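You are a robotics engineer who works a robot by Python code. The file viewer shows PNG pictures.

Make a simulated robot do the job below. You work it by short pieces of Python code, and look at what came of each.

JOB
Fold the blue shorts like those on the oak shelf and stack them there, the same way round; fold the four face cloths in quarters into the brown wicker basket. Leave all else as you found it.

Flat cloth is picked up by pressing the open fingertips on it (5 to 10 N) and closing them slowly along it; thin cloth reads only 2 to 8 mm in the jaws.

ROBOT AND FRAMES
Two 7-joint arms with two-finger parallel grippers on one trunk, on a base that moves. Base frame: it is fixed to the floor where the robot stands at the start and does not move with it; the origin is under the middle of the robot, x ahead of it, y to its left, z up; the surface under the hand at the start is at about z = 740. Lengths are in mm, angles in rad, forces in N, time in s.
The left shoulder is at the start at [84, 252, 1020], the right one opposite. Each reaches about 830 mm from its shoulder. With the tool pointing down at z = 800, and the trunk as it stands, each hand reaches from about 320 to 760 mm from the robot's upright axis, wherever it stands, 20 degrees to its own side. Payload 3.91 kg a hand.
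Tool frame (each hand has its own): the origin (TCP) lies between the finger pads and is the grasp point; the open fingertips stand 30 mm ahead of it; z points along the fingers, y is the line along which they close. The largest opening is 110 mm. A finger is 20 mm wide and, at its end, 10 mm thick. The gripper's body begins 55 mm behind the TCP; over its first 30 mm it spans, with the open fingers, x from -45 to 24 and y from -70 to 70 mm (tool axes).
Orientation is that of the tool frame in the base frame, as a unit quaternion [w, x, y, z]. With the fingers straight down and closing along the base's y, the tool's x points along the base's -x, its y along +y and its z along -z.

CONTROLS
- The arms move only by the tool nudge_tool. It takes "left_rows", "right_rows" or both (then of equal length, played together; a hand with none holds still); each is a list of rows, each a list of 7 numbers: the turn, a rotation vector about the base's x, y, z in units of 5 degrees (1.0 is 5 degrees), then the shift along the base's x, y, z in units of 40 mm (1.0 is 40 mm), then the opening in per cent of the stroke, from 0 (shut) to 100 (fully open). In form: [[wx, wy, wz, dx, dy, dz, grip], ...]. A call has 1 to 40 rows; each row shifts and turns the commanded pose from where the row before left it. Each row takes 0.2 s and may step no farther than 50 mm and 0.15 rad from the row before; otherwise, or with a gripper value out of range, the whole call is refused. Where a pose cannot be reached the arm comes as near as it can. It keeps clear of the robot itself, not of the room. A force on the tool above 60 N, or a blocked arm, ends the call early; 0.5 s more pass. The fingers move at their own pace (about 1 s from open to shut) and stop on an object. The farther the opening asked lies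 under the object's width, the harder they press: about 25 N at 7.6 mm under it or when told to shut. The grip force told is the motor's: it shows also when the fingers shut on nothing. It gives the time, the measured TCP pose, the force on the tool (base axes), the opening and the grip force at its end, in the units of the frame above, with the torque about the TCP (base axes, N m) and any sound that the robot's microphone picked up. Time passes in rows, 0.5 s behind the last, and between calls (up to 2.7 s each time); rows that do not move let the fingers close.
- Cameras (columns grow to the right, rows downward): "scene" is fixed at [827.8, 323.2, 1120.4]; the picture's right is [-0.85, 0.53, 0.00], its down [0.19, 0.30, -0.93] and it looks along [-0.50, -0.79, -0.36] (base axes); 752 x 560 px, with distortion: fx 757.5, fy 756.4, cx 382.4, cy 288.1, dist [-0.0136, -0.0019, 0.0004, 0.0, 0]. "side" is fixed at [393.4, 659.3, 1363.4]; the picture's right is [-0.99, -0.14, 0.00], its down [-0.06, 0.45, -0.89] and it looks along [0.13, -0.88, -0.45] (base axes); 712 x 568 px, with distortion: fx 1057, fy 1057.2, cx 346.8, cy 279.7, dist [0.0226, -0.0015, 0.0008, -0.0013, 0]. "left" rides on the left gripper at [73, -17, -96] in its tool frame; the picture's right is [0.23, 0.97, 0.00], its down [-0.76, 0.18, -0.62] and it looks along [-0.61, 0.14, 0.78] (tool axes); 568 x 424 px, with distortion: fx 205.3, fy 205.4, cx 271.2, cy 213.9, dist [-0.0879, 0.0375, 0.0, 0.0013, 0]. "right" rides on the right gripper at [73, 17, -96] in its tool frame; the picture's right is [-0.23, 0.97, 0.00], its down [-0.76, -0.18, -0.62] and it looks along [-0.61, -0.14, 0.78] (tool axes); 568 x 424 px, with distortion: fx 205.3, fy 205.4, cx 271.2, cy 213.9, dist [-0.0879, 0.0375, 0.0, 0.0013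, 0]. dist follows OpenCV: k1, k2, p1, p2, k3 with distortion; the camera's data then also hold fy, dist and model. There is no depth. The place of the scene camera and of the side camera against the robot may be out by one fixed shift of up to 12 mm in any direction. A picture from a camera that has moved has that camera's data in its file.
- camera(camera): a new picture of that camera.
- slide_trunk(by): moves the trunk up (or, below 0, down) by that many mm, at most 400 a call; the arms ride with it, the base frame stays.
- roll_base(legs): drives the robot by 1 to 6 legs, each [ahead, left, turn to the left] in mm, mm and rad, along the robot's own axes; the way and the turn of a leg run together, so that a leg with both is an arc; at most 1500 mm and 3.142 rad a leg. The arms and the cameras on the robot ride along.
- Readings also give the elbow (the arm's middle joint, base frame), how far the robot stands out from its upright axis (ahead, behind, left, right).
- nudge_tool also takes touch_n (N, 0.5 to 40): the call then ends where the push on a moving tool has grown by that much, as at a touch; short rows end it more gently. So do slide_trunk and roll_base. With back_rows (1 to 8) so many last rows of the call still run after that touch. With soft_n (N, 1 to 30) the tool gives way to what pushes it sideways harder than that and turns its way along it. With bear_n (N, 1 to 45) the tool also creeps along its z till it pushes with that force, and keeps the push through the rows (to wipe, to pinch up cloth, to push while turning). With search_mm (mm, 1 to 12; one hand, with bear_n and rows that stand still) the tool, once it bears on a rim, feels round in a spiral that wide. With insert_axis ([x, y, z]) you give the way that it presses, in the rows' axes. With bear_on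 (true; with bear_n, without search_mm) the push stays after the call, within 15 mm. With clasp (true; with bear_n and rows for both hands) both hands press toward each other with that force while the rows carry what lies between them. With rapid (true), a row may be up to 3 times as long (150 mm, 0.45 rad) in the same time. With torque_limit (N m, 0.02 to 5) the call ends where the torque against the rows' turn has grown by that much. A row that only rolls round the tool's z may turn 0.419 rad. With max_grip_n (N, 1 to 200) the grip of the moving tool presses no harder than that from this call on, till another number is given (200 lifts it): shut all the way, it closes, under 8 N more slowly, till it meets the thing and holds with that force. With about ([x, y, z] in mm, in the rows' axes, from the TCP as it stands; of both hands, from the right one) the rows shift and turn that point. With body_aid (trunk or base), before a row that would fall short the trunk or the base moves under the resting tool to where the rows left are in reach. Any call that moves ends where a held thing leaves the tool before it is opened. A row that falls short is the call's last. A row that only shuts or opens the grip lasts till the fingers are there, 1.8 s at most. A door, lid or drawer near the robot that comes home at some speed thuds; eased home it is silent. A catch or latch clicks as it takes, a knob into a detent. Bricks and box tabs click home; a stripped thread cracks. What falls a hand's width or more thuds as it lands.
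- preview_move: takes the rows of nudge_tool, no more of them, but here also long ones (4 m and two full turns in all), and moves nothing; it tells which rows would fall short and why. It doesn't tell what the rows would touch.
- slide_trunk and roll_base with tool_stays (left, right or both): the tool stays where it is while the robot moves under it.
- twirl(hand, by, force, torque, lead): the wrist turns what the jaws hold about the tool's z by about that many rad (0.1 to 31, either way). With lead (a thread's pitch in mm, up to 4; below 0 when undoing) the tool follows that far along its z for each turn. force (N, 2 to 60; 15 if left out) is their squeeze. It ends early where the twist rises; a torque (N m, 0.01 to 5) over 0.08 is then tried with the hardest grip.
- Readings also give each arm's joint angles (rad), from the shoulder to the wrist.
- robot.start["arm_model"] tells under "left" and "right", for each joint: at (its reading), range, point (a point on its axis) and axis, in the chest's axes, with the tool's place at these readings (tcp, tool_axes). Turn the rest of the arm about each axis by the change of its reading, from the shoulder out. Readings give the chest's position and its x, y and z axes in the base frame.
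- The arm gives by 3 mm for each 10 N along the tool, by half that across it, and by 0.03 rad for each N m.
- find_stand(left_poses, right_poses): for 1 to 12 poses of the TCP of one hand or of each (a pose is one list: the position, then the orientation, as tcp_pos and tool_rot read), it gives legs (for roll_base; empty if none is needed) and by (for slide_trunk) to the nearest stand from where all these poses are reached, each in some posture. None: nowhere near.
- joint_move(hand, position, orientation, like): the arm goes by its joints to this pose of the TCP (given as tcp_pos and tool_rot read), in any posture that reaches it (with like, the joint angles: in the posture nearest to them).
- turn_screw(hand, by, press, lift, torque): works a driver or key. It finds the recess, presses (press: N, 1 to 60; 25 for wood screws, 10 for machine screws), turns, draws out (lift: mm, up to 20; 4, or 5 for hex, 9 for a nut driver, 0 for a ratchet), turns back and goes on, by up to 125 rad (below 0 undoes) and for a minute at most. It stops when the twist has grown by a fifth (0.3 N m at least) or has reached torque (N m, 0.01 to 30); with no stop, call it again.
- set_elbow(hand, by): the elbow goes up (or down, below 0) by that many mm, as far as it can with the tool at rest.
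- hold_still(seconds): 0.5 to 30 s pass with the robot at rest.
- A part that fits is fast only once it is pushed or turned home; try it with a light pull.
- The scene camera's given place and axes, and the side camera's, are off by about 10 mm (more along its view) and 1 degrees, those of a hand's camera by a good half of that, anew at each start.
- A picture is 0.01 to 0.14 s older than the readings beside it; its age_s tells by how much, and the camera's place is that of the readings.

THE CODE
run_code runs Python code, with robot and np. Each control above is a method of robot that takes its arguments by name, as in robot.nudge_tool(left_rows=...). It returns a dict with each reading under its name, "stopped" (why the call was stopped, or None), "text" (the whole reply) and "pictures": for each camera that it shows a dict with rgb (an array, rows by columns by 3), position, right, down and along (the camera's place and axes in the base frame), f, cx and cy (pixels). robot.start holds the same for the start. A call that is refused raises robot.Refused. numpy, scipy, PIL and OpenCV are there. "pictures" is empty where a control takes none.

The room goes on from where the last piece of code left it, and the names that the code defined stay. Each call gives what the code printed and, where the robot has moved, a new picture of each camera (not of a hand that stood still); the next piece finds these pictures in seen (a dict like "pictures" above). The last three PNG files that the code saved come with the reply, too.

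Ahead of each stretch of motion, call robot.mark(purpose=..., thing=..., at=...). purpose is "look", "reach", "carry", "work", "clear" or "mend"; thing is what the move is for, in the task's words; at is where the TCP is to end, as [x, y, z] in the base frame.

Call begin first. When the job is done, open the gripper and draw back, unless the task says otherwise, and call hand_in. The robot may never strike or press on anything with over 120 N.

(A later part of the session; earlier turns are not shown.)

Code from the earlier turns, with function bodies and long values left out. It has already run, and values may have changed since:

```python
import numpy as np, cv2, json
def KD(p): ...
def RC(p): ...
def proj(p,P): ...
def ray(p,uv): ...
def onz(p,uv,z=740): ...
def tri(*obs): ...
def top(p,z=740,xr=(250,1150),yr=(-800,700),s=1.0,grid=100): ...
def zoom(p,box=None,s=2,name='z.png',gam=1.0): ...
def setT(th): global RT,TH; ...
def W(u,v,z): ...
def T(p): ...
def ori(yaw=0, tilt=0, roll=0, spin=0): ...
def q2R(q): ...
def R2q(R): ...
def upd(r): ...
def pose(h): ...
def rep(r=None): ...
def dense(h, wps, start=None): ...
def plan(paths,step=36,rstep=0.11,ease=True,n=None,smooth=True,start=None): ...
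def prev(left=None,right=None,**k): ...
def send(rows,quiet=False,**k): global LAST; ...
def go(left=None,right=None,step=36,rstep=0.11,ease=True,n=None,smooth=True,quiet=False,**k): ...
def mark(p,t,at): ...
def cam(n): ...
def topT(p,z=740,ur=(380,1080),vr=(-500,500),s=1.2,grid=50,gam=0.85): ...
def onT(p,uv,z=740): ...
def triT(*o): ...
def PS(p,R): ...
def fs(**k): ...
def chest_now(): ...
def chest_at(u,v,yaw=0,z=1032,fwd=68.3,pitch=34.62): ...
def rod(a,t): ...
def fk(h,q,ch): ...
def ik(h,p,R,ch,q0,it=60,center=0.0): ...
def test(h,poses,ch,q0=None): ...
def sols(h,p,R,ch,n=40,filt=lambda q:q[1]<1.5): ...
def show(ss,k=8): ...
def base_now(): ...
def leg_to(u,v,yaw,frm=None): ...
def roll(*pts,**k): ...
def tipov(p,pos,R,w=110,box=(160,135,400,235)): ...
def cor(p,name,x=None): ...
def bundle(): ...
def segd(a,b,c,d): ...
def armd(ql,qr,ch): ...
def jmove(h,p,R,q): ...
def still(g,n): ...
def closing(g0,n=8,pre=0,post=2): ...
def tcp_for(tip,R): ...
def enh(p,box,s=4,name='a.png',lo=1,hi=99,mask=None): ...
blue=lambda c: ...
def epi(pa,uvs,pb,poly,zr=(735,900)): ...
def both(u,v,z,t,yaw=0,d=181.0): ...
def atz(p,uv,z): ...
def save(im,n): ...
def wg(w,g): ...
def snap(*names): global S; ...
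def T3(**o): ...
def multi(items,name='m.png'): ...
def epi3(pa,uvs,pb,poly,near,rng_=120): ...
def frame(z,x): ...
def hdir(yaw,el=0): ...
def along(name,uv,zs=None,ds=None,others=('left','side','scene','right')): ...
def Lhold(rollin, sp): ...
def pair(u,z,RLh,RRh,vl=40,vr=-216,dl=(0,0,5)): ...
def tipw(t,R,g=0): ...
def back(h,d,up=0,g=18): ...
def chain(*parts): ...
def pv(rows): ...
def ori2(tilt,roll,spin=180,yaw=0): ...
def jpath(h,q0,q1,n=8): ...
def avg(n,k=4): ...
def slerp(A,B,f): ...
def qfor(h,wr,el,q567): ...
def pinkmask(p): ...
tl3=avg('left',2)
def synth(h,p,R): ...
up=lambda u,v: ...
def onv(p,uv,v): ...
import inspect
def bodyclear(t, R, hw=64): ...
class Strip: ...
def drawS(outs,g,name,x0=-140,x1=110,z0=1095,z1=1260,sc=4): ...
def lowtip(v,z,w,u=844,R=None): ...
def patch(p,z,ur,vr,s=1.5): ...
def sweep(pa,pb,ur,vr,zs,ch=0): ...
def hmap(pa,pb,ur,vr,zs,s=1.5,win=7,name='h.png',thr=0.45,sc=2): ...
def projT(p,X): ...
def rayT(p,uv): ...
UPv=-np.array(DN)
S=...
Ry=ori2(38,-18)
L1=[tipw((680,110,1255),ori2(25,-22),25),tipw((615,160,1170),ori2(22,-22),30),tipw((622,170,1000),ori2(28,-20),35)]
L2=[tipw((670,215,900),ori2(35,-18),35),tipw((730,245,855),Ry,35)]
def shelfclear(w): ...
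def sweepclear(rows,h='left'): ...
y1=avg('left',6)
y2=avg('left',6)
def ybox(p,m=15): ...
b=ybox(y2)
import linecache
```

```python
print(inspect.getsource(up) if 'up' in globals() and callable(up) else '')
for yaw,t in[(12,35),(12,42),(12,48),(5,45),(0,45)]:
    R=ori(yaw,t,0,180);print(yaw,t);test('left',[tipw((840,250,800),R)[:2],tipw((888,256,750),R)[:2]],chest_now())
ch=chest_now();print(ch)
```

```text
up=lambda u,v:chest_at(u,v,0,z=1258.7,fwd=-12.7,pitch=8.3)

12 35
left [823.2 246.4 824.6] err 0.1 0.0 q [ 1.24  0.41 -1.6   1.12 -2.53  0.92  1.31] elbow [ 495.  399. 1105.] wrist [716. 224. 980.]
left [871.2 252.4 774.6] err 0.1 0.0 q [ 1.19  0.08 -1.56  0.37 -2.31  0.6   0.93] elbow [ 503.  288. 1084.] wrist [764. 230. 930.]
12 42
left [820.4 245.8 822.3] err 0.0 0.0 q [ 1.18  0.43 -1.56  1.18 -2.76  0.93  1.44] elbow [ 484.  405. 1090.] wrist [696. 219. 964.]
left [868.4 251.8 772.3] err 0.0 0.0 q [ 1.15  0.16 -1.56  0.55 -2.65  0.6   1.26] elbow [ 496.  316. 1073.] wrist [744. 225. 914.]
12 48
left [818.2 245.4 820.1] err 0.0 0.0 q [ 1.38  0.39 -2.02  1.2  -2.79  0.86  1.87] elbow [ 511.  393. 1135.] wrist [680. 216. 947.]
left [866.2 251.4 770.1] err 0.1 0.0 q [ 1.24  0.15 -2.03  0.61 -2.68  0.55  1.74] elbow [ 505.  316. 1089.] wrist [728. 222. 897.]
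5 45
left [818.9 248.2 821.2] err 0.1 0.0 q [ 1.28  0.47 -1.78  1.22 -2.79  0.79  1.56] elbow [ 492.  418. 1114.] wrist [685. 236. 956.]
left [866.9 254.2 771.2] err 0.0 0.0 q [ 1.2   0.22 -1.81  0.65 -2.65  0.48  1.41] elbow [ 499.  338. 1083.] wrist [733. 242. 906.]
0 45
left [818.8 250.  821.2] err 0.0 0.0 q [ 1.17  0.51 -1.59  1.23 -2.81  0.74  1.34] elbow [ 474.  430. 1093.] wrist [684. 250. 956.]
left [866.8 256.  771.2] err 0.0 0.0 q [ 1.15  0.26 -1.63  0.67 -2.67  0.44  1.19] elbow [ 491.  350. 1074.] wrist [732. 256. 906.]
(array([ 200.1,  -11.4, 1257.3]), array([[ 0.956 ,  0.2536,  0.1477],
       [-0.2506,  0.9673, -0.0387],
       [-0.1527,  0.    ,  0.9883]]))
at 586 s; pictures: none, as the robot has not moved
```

```python
Rg=ori(13,40,6,180)
L=[tipw((815,245,808),slerp(Ry,Rg,.7),32),tipw((872,252,775),Rg,29),tipw((888.5,256,757),Rg,29)]
test('left',[w[:2] for w in L],chest_now())
rows=plan({'left':L},22,0.09);print(sweepclear(rows))
if pv(rows):
    mark('reach','yellow face cloth',L[-1][0]);send(rows)
    y3=avg('left',4);zoom(y3,(180,90,360,260),6,'z1.png',0.55)
```

```text
left [796.4 242.  831.4] err 0.1 0.0 q [ 1.18  0.5  -1.56  1.32 -2.7   0.97  1.45] elbow [ 478.  426. 1097.] wrist [679. 223. 979.]
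left [854.  244.6 797.9] err 0.0 0.0 q [ 1.19  0.21 -1.58  0.75 -2.66  0.87  1.34] elbow [ 501.  332. 1085.] wrist [740. 198. 943.]
left [870.5 248.6 779.9] err 0.1 0.0 q [ 1.17  0.04 -1.56  0.39 -2.59  0.69  1.2 ] elbow [ 500.  277. 1080.] wrist [756. 202. 925.]
[44. 51. 57. 45. 29. 30. 40. 50. 64. 72.]
10 rows: every row is in reach
t 588.9 stopped: None
  left uvz [870.1 248.6 780.3] z [ 0.6   0.25 -0.76] y [ 0.29 -0.95 -0.08] F [ 0.  -0.5 -1.1] w 34.0 gf 0.0 elb [ 501.2  276.2 1082. ] q [ 1.19  0.04 -1.63  0.39 -2.54  0.68  1.22]
  right uvz [ 560.3 -267.5  949.7] z [-0.    0.57 -0.82] y [ 1.  0. -0.] F [-0.5 -0.6 -0.4] w 48.4 gf 0.2 elb [ 296.3 -523.7 1164.1] q [ 0.71  1.28 -0.86  1.95 -1.35  1.11 -1.15]
at 589 s; pictures: scene, left, side, z1_228.png
```

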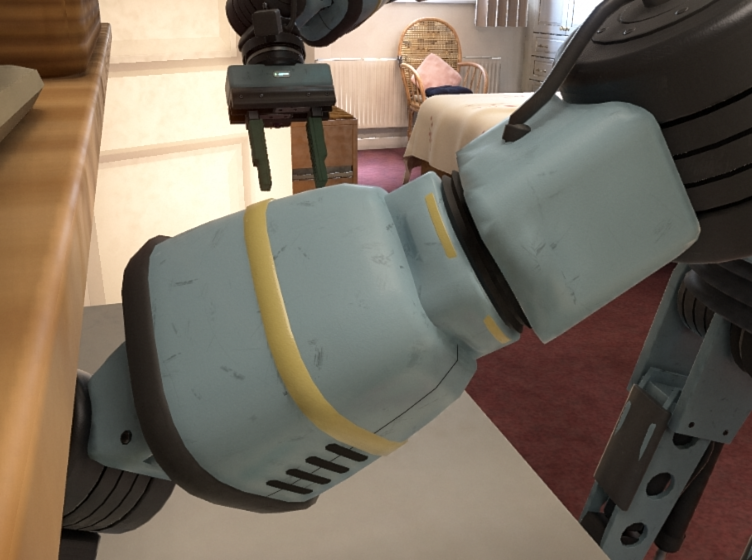

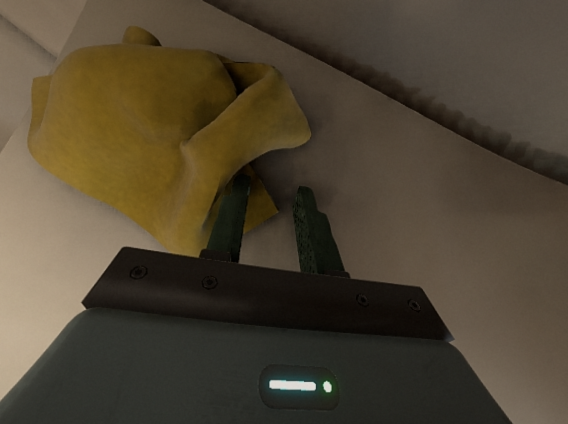

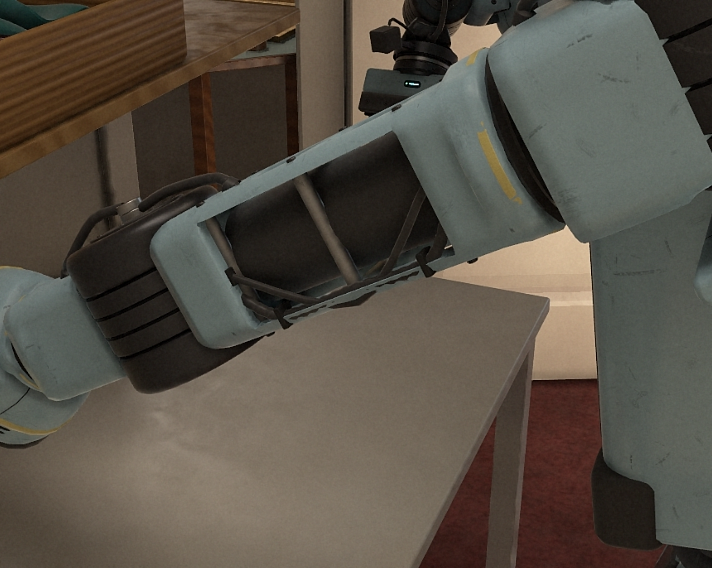

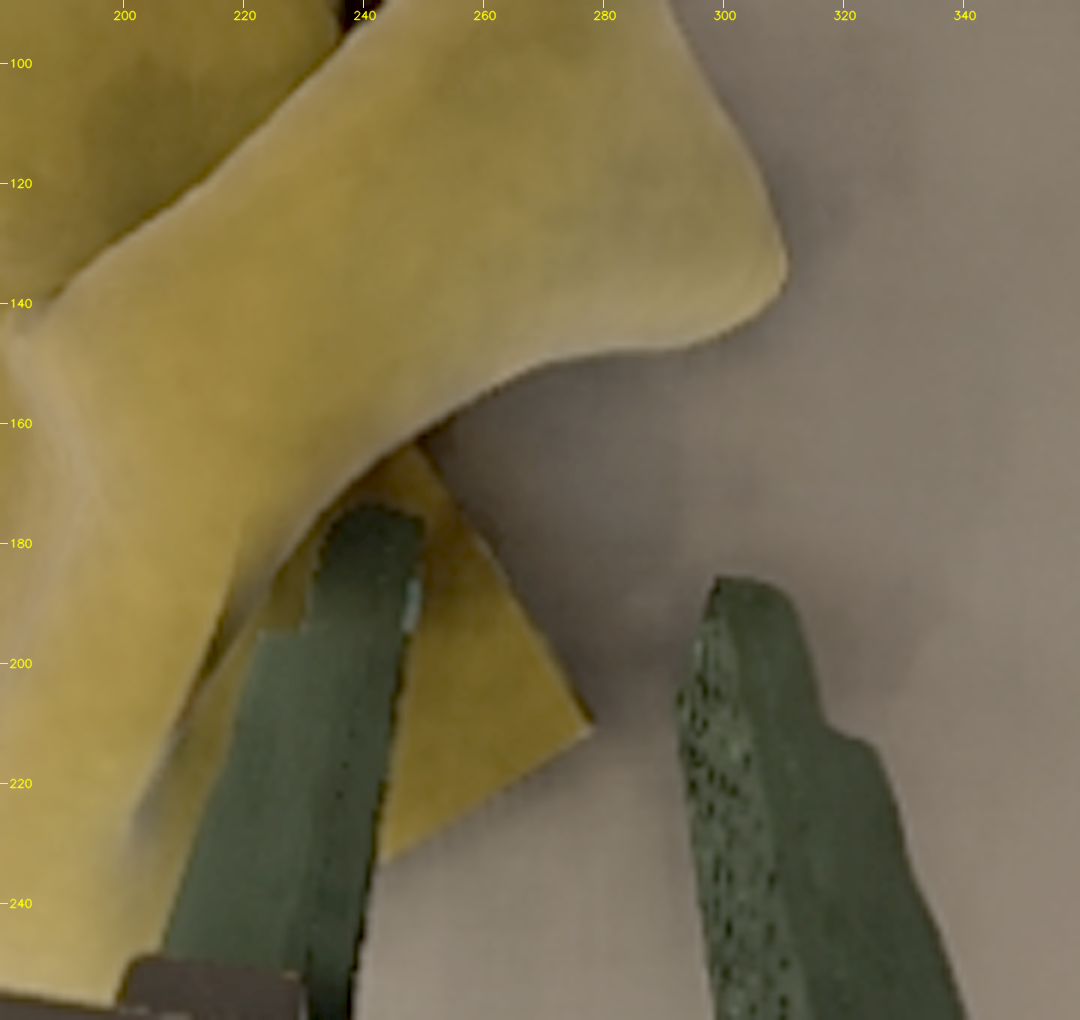

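```python
print(triT((y3,(278,211)),(y2,(254,73))))
go([tipw((887,255,751.5),Rg,29)],None,step=6,quiet=True)
dy=-Rg.apply([0,1,0]);dy[2]=0;dy=dy*13/7/40
rows=still(29,3)+[[0,0,0,float(dy[0]),float(dy[1]),0.,float(g)] for g in np.linspace(29,0,8)[1:]]+still(0,2)
send({'left_rows':rows},bear_n=5)
y4=avg('left',4);zoom(y4,(180,90,360,260),6,'z1.png',0.55)
```

```text
(array([876.9, 246.6, 753.7]), [0.7, 0.7])
t 592.4 stopped: None
  left uvz [866.4 258.5 775.5] z [ 0.61  0.25 -0.76] y [ 0.29 -0.95 -0.08] F [ 0.5 -2.2  4.5] w 3.9 gf 2.8 elb [ 500.1  291.4 1080. ] q [ 1.18  0.09 -1.64  0.45 -2.57  0.68  1.26]
  right uvz [ 560.  -267.5  949.4] z [-0.    0.57 -0.82] y [ 1.  0. -0.] F [-0.4 -0.4 -0.6] w 48.4 gf 0.1 elb [ 296.3 -523.7 1164.1] q [ 0.71  1.28 -0.86  1.95 -1.35  1.11 -1.15]
at 592 s; pictures: scene, left, side, z1_229.png
```

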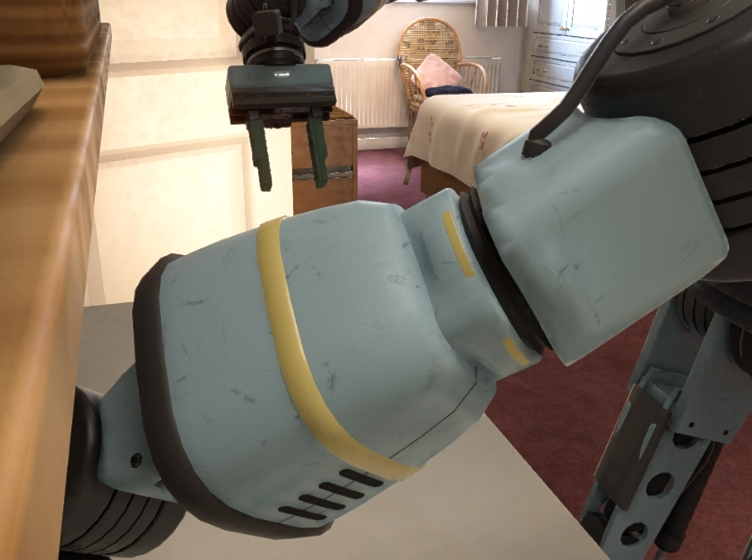

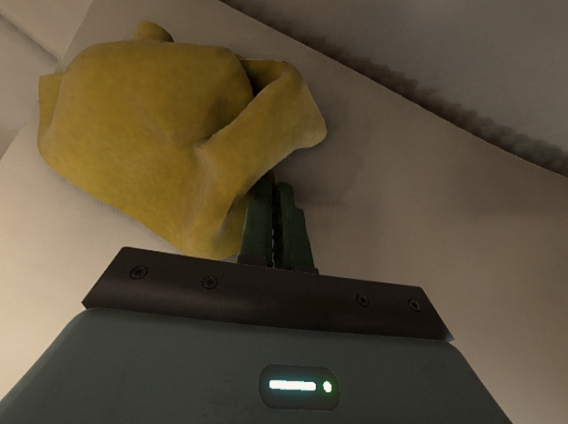

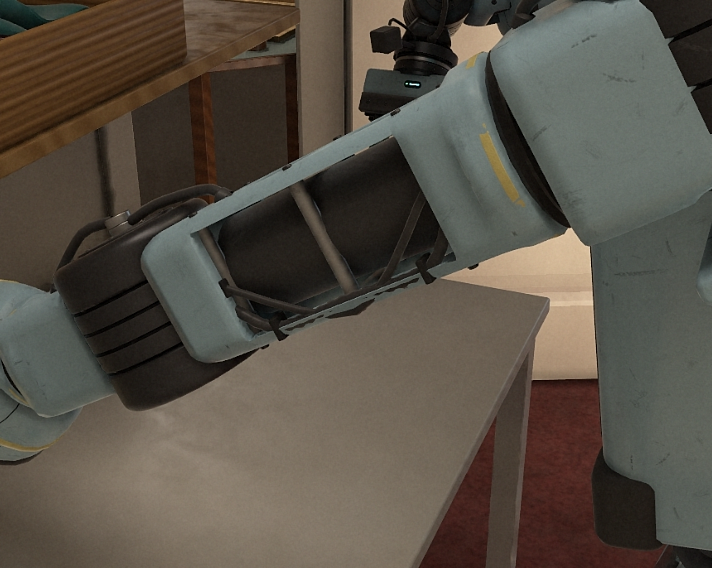

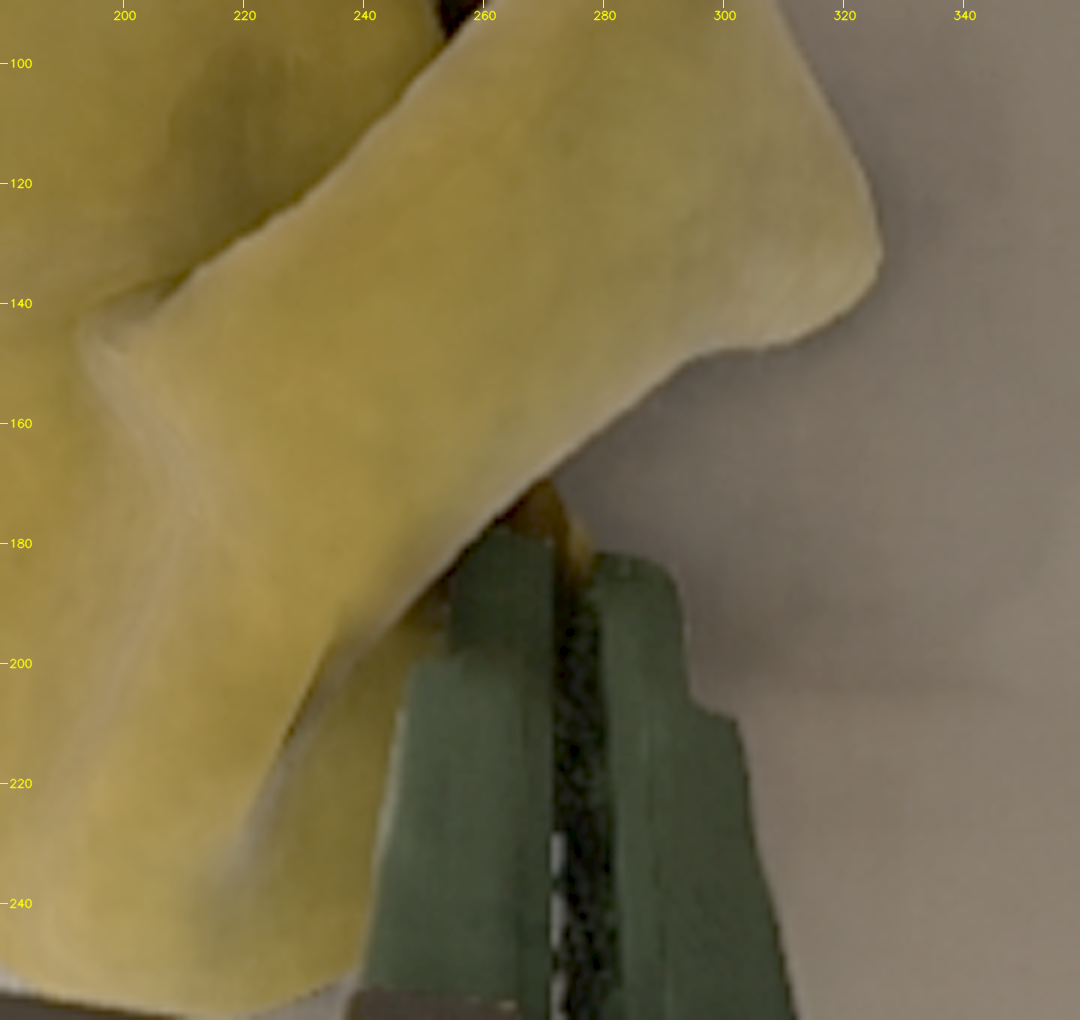

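```python
L=[tipw((882,262,762),Rg),tipw((850,250,785),Rg)]
rows=plan({'left':L},10,0.05);rows['left_rows']=still(0,1)+rows['left_rows']
mark('carry','yellow face cloth',W(590,15,1105));send(rows)
y5=avg('left',3);zoom(y5,(140,40,380,260),4.5,'z1.png',0.55)
```

```text
t 594.3 stopped: None
  left uvz [831.1 244.5 806.3] z [ 0.6   0.25 -0.76] y [ 0.29 -0.95 -0.09] F [-0.  -0.6 -0.9] w 3.7 gf 3.3 elb [ 500.9  363.  1095. ] q [ 1.22  0.3  -1.66  0.97 -2.66  0.96  1.44]
  right uvz [ 560.4 -267.6  949.7] z [-0.    0.57 -0.82] y [ 1.  0. -0.] F [-0.4 -0.3 -0.4] w 48.4 gf 0.1 elb [ 296.3 -523.7 1164.1] q [ 0.71  1.28 -0.86  1.95 -1.35  1.11 -1.15]
at 594 s; pictures: scene, left, side, z1_230.png
```

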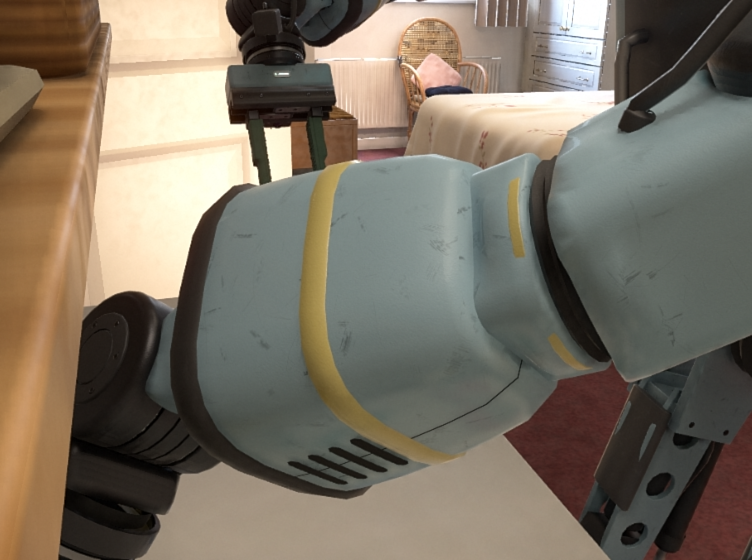

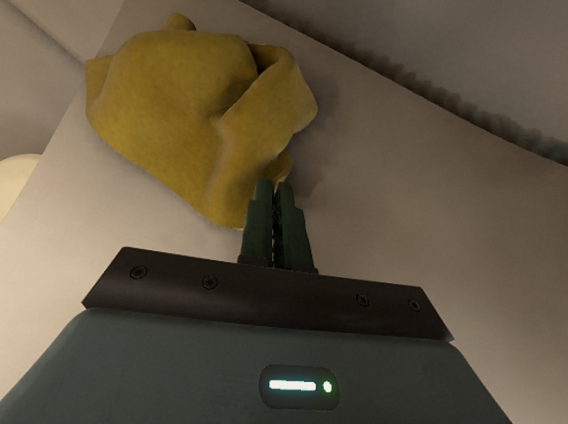

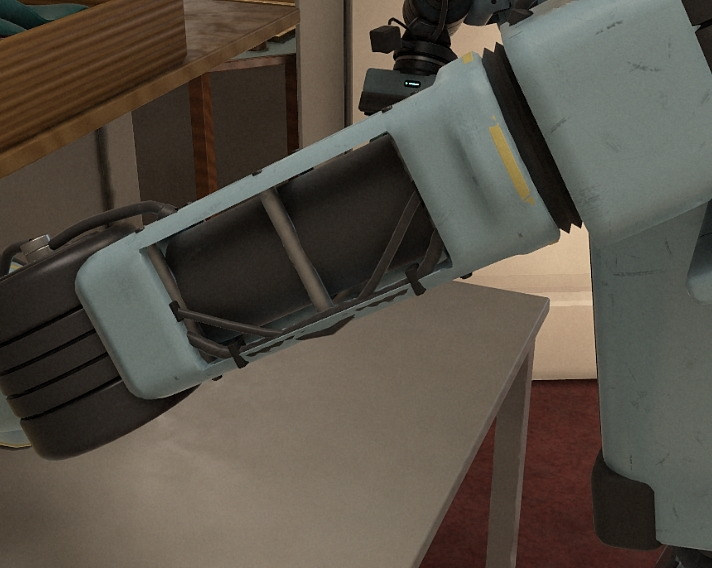

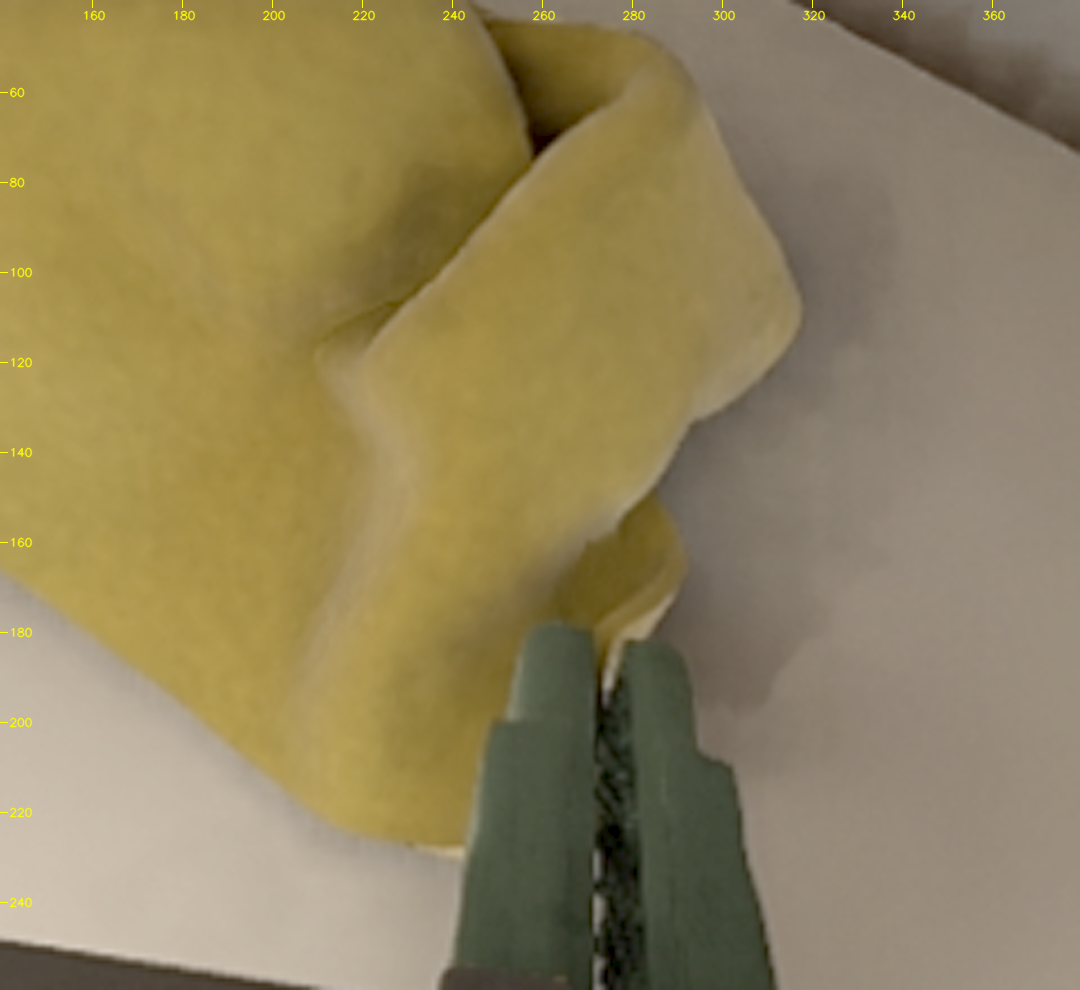

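```python
Rh=ori(0,0,-18,180)
L=[tipw((750,228,815),slerp(Rg,Rh,.1)),tipw((650,190,880),slerp(Rg,Rh,.3)),tipw((600,130,1000),slerp(Rg,Rh,.65)),tipw((590,80,1095),slerp(Rg,Rh,.92)),tipw((590,55,1120),Rh)]
test('left',[w[:2] for w in L],chest_now())
rows=plan({'left':L},28,0.1);print(sweepclear(rows))
if pv(rows):
    send(rows)
    snap();multi([('scene',(200,0,480,520),1.8,0.6),('side',(100,40,400,540),1.85,0.55)],'m2.png')
```

```text
left [733.3 222.4 839.3] err 0.0 0.0 q [ 1.22  0.52 -1.67  1.55 -2.69  1.23  1.59] elbow [ 480.  433. 1106.] wrist [628. 187. 993.]
left [636.3 187.9 906.6] err 0.0 0.0 q [ 1.27  0.64 -1.61  2.   -2.52  1.44  1.64] elbow [ 470.  468. 1128.] wrist [ 549.  175. 1075.]
left [ 592.7  134.  1028.8] err 0.0 0.0 q [ 1.43  0.62 -1.39  2.15 -2.    1.55  1.57] elbow [ 493.  461. 1177.] wrist [ 546.  159. 1211.]
left [ 588.3   88.1 1123.8] err 0.0 0.0 q [ 1.56  0.5  -1.22  2.   -1.62  1.6   1.49] elbow [ 518.  428. 1214.] wrist [ 577.  140. 1306.]
left [ 590.    64.3 1148.5] err 0.0 0.0 q [ 1.59  0.43 -1.18  1.92 -1.54  1.61  1.47] elbow [ 528.  406. 1224.] wrist [ 590.  123. 1329.]
[44. 41. 44. 58. 65. 55. 49. 51. 56. 52. 50. 53. 56. 56. 53. 50. 49. 51.
 55. 58.]
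20 rows: every row is in reach
t 598.8 stopped: None
  left uvz [ 590.6   63.8 1147.6] z [-0.   -0.31 -0.95] y [ 0.   -0.95  0.31] F [-0.5  0.5 -0.1] w 3.7 gf 2.9 elb [ 527.9  405.4 1221.8] q [ 1.58  0.43 -1.18  1.92 -1.55  1.61  1.47]
  right uvz [ 560.4 -267.4  949.6] z [-0.    0.57 -0.82] y [ 1.  0. -0.] F [-0.5 -0.7 -0.5] w 48.4 gf 0.0 elb [ 296.3 -523.7 1164.1] q [ 0.71  1.28 -0.86  1.95 -1.35  1.11 -1.15]
at 601 s; pictures: scene, left, side, m2_231.png
```

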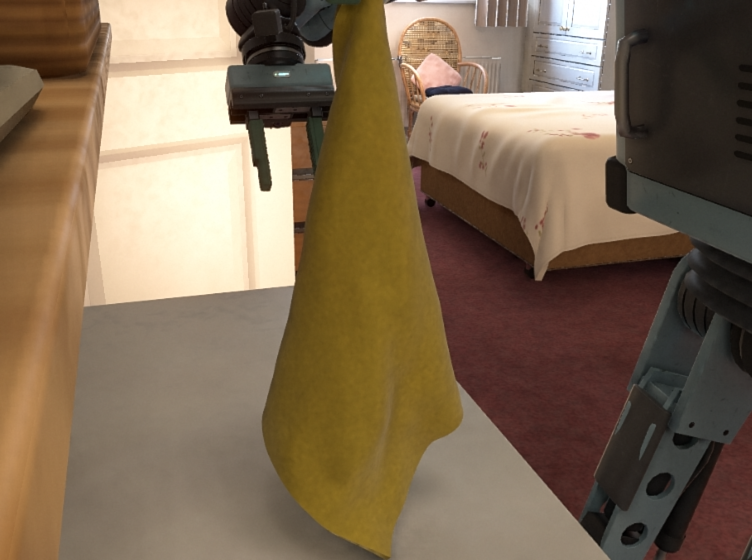

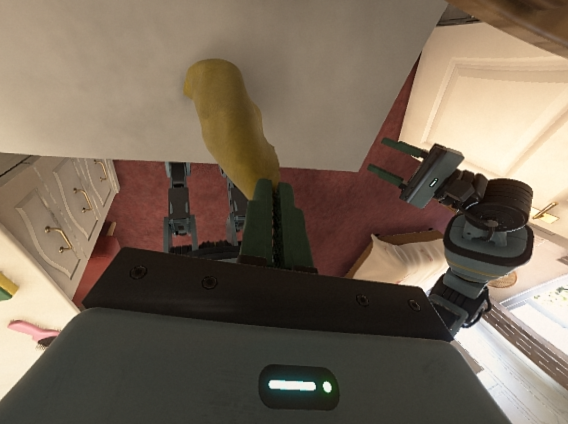

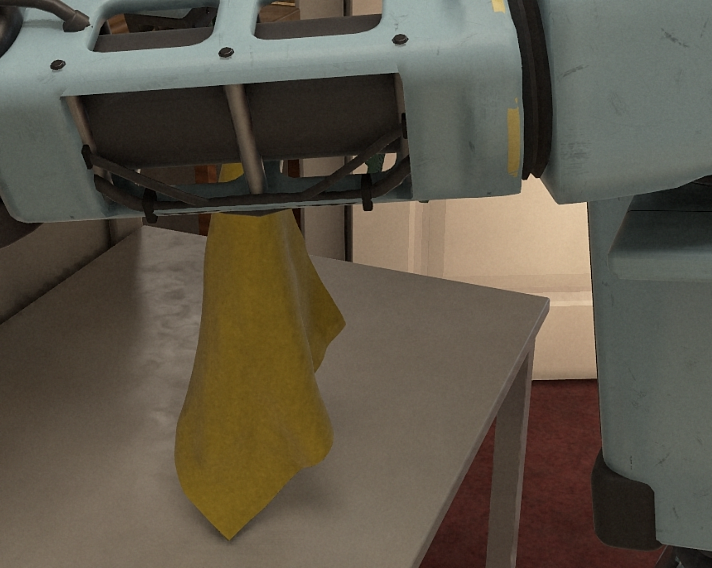

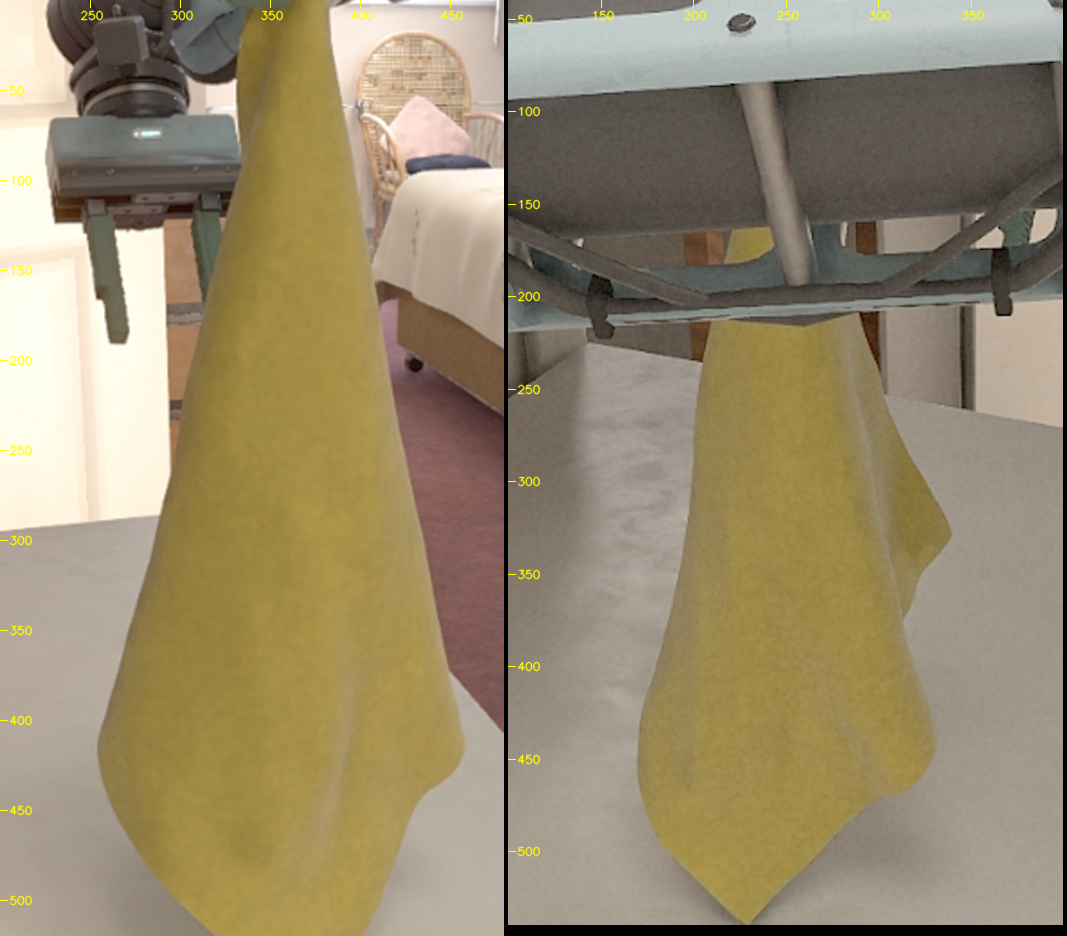

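```python
snap();save(S['right']['rgb'],'r.png');T3(side=(229,538),scene=(390,556))
multi([('side',(280,240,380,400),5,0.55),('left',(170,50,300,220),5,0.55)],'m2.png')
```

```text
[574.6 118.4 747.8] [0.5, 0.5]
at 606 s; pictures: r_232.png, m2_233.png
```

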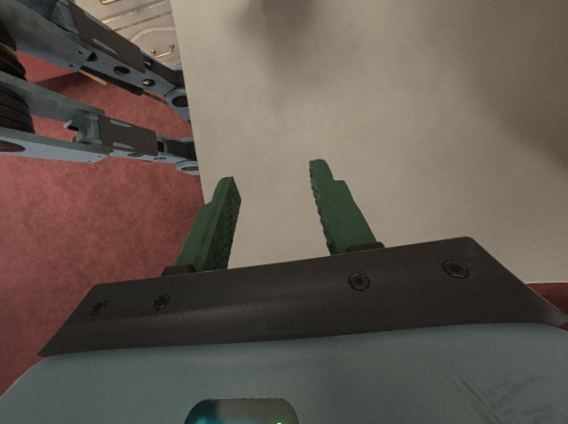

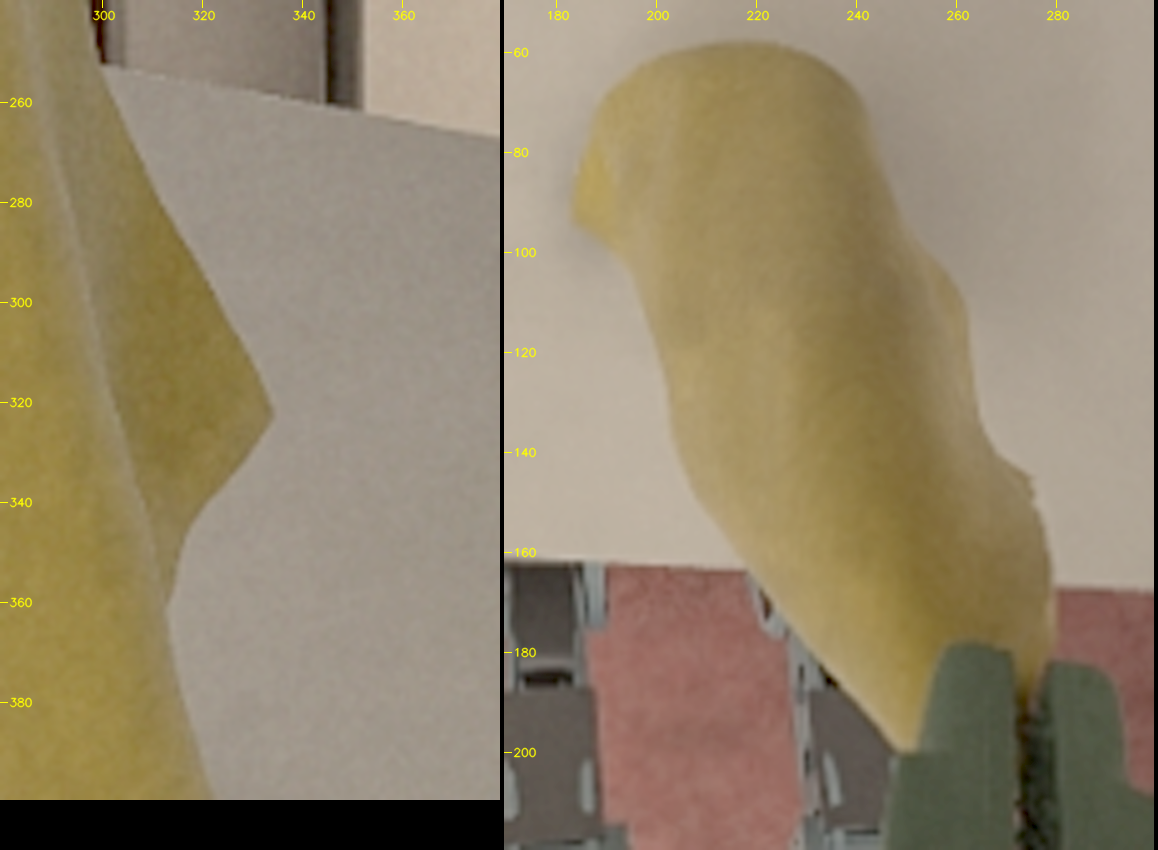

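```python
T3(side=(334,322),left=(275,145))
c,d_=rayT(S['side'],(334,322));ts=np.arange(800,1100,2.);P=c+ts[:,None]*d_;D=np.linalg.norm(P-[590,55,1120],axis=1)
print([(P[i].round().tolist(),projT(S['left'],[P[i]]).tolist(),projT(S['scene'],[P[i]]).tolist()) for i in range(1,len(ts)) if (D[i]-262)*(D[i-1]-262)<=0])
print(onT(S['left'],[(262,112),(256,100),(240,68),(215,58)],830))
```

```text
[541.1 -41.  887.3] [2.8, 2.8]
[([546.0, -47.0, 881.0], [[276.7, 140.1]], [[362.8, 292.1]])]
[[580.3 -25.8 830. ]
 [599.4  -9.9 830. ]
 [643.8  26.9 830. ]
 [649.4  68.2 830. ]]
at 606 s; pictures: none, as the robot has not moved
```

```python
Rh=ori(0,0,-18,165)
Rg_r=frame(hdir(42,-20),UPv);zd=Rg_r.apply([0,0,1])@RT
L=[tipw((620,45,1106),Rh)]
Cg=np.array([587,-62,871]);pr,Rr0=pose('right')
Rr=[tipw(Cg-85*zd,Rg_r,30)]
q=test('right',[(pr+(Rr[0][0]-pr)*f,slerp(Rr0,Rg_r,f)) for f in(.25,.5,.75,1)]+[tipw(Cg+22*zd,Rg_r)[:2]],chest_now())
r=prev(L,Rr,step=25)
if 'fall short' not in r['text']:
    mark('reach','yellow face cloth',tcp_for(W(*(Cg+22*zd)),Rg_r));go(L,Rr,step=25)
    snap();multi([('side',(250,240,380,400),4,0.55),('right',(180,40,360,220),4,0.55),('left',(170,50,320,220),3.5,0.55)],'m2.png')
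```

```text
right [ 547.  -234.1  939.8] err 0.0 0.0 q [ 0.56  1.34 -0.87  2.08 -1.36  0.74 -1.03] elbow [ 274. -530. 1172.] wrist [ 514. -361. 1078.]
right [ 533.5 -200.9  930. ] err 0.0 0.0 q [ 0.44  1.36 -0.93  2.19 -1.56  0.37 -0.79] elbow [ 262. -532. 1169.] wrist [ 466. -336. 1046.]
right [ 520.1 -167.6  920.1] err 0.0 0.0 q [ 0.02  1.2  -0.62  2.26 -2.34  0.22 -0.09] elbow [ 223. -515. 1115.] wrist [ 418. -300. 1011.]
right [ 506.7 -134.3  910.3] err 0.0 0.0 q [-0.3   0.82 -0.38  2.28 -2.68  0.26  0.01] elbow [ 140. -447. 1030.] wrist [ 374. -254.  975.]
right [581.4 -67.  873.7] err 0.0 0.0 q [ 0.04  0.58 -0.59  2.02 -2.7   0.35 -0.04] elbow [ 210. -380.  966.] wrist [ 449. -186.  939.]
11 rows: every row is in reach
t 609.8 stopped: None
  left uvz [ 619.3   54.3 1134.8] z [ 0.   -0.3  -0.95] y [ 0.26 -0.92  0.29] F [-0.8  0.5  0.3] w 3.7 gf 2.9 elb [ 532.4  392.  1218.1] q [ 1.57  0.39 -1.21  1.8  -1.58  1.6   1.64]
  right uvz [ 506.2 -135.2  910.5] z [ 0.7   0.63 -0.35] y [ 0.67 -0.74 -0.  ] F [-0.1 -0.7 -0.9] w 32.5 gf 0.0 elb [ 130.4 -438.3 1024.1] q [-0.32  0.78 -0.33  2.28 -2.55  0.29 -0.15]
at 612 s; pictures: scene, right, left, side, m2_234.png
```

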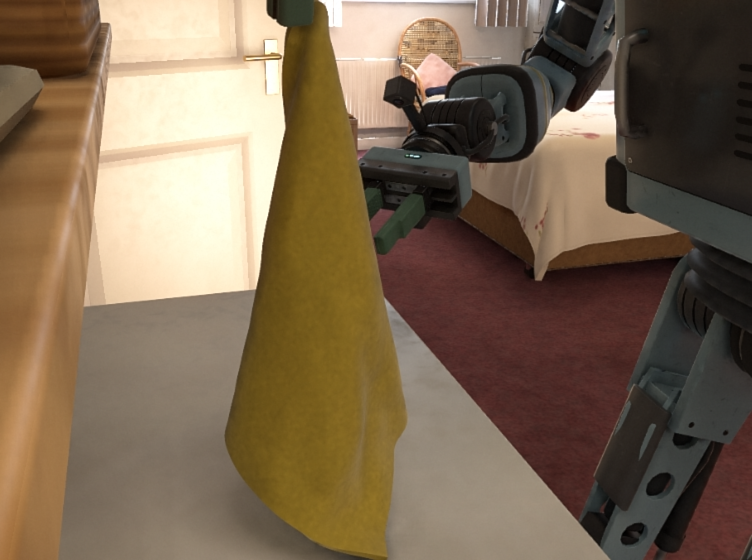

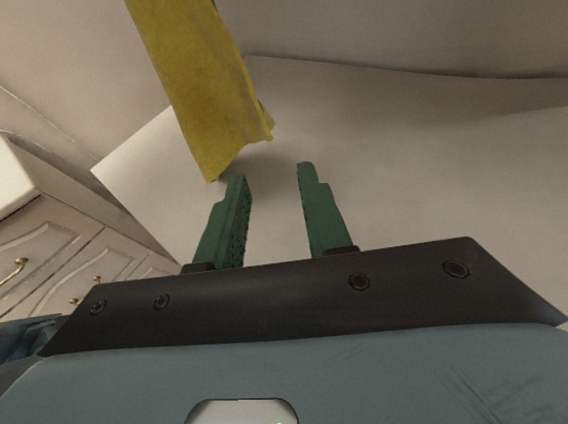

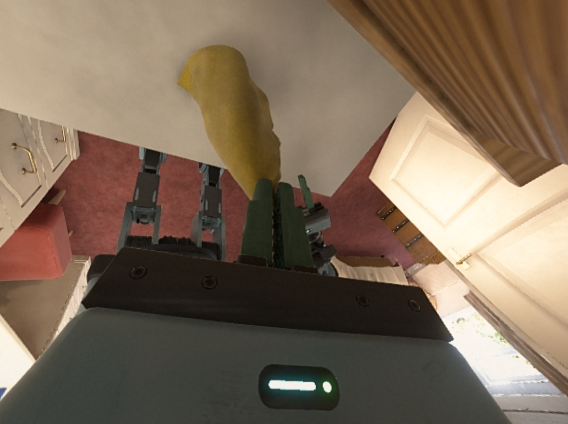

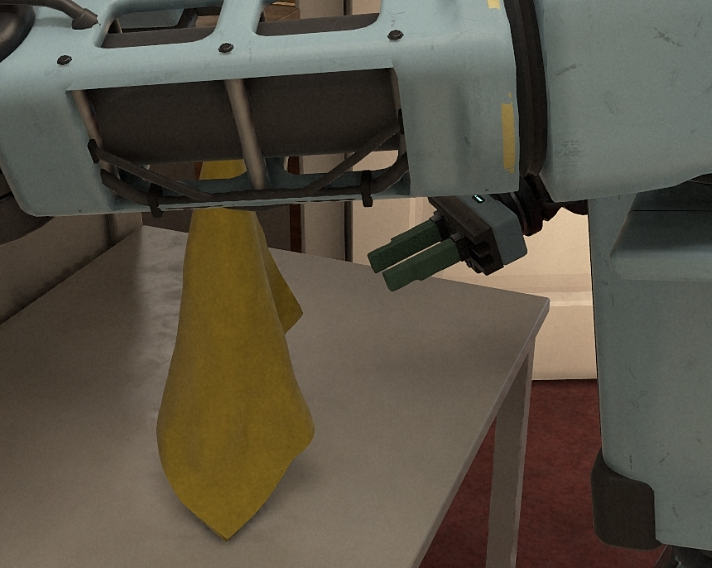

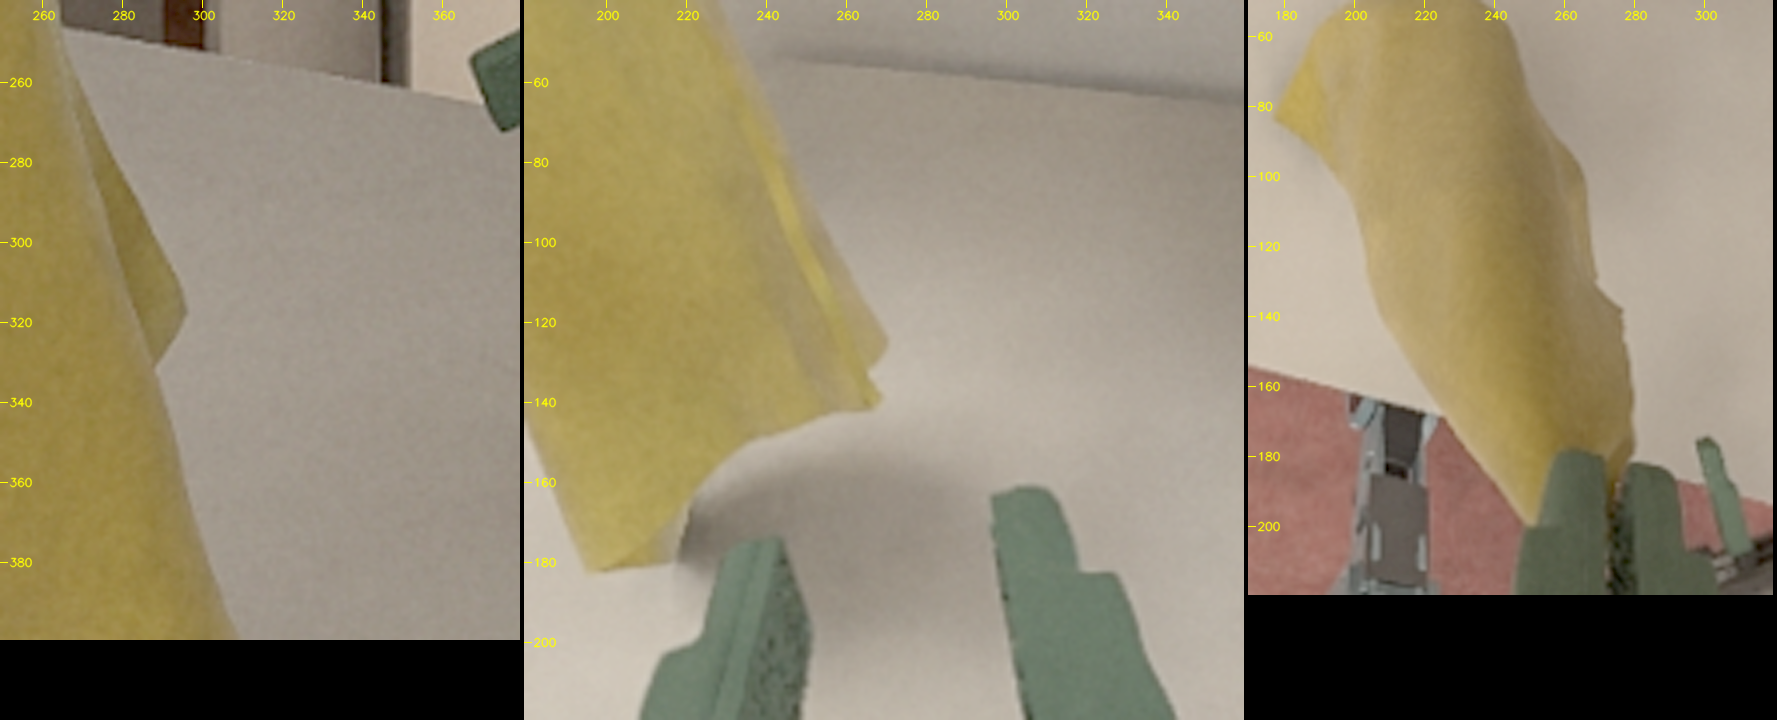

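```python
S={k:avg(k,2) for k in('scene','left')};S['right']=cor(cam('right'),'right');S['side']=cor(cam('side'),'side')
enh(S['right'],(170,0,320,200),5,'z3.png',mask=lambda c:(c[...,0]>c[...,2]*1.8))
multi([('side',(250,240,330,380),6,0.55),('left',(240,70,300,190),7,0.55)],'m2.png')
```

```text
at 613 s; pictures: z3_235.png, m2_236.png
```

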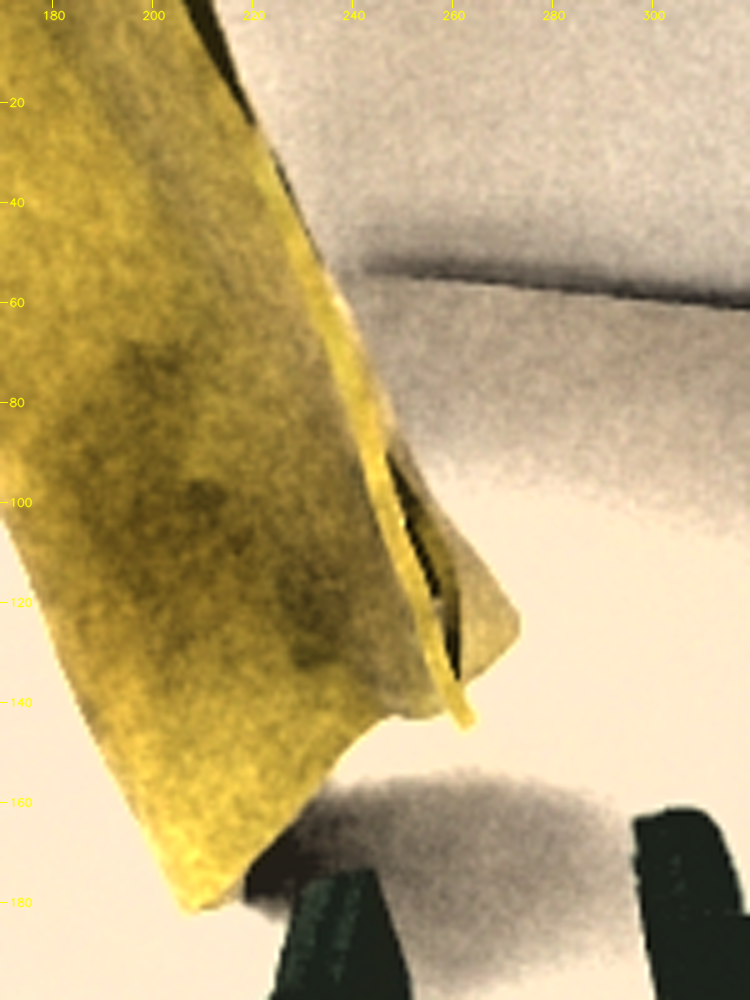

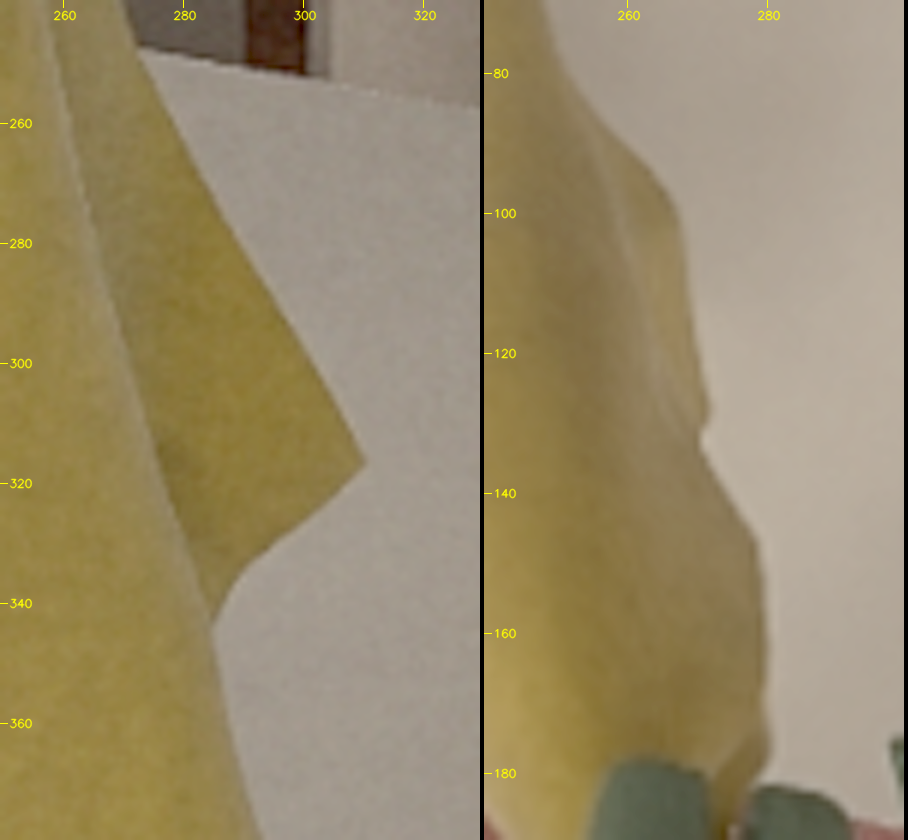

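```python
T3(side=(310.5,317),right=(263,144.5))
T3(left=(271,129),right=(260.5,135))
T3(left=(271,129),right=(263,144.5))
T3(left=(271,129),side=(310.5,317))
ims=[]
for i in range(3):
    a_=cor(cam('right'),'right');b_=cor(cam('side'),'side');ims.append(np.vstack([enh(a_,(220,70,300,160),5,None,mask=lambda c:(c[...,0]>c[...,2]*1.8)),zoom(b_,(250,270,330,350),5,None,0.55)]))
save(np.hstack(ims),'m2.png')
```

```text
[575.2 -59.5 873.3] [0.8, 0.8]
[593.1 -43.2 867.2] [3.8, 3.8]
[590.1 -47.1 858.2] [4.5, 4.5]
[585.9 -56.3 865.6] [12.4, 12.4]
at 613 s; pictures: m2_237.png
```

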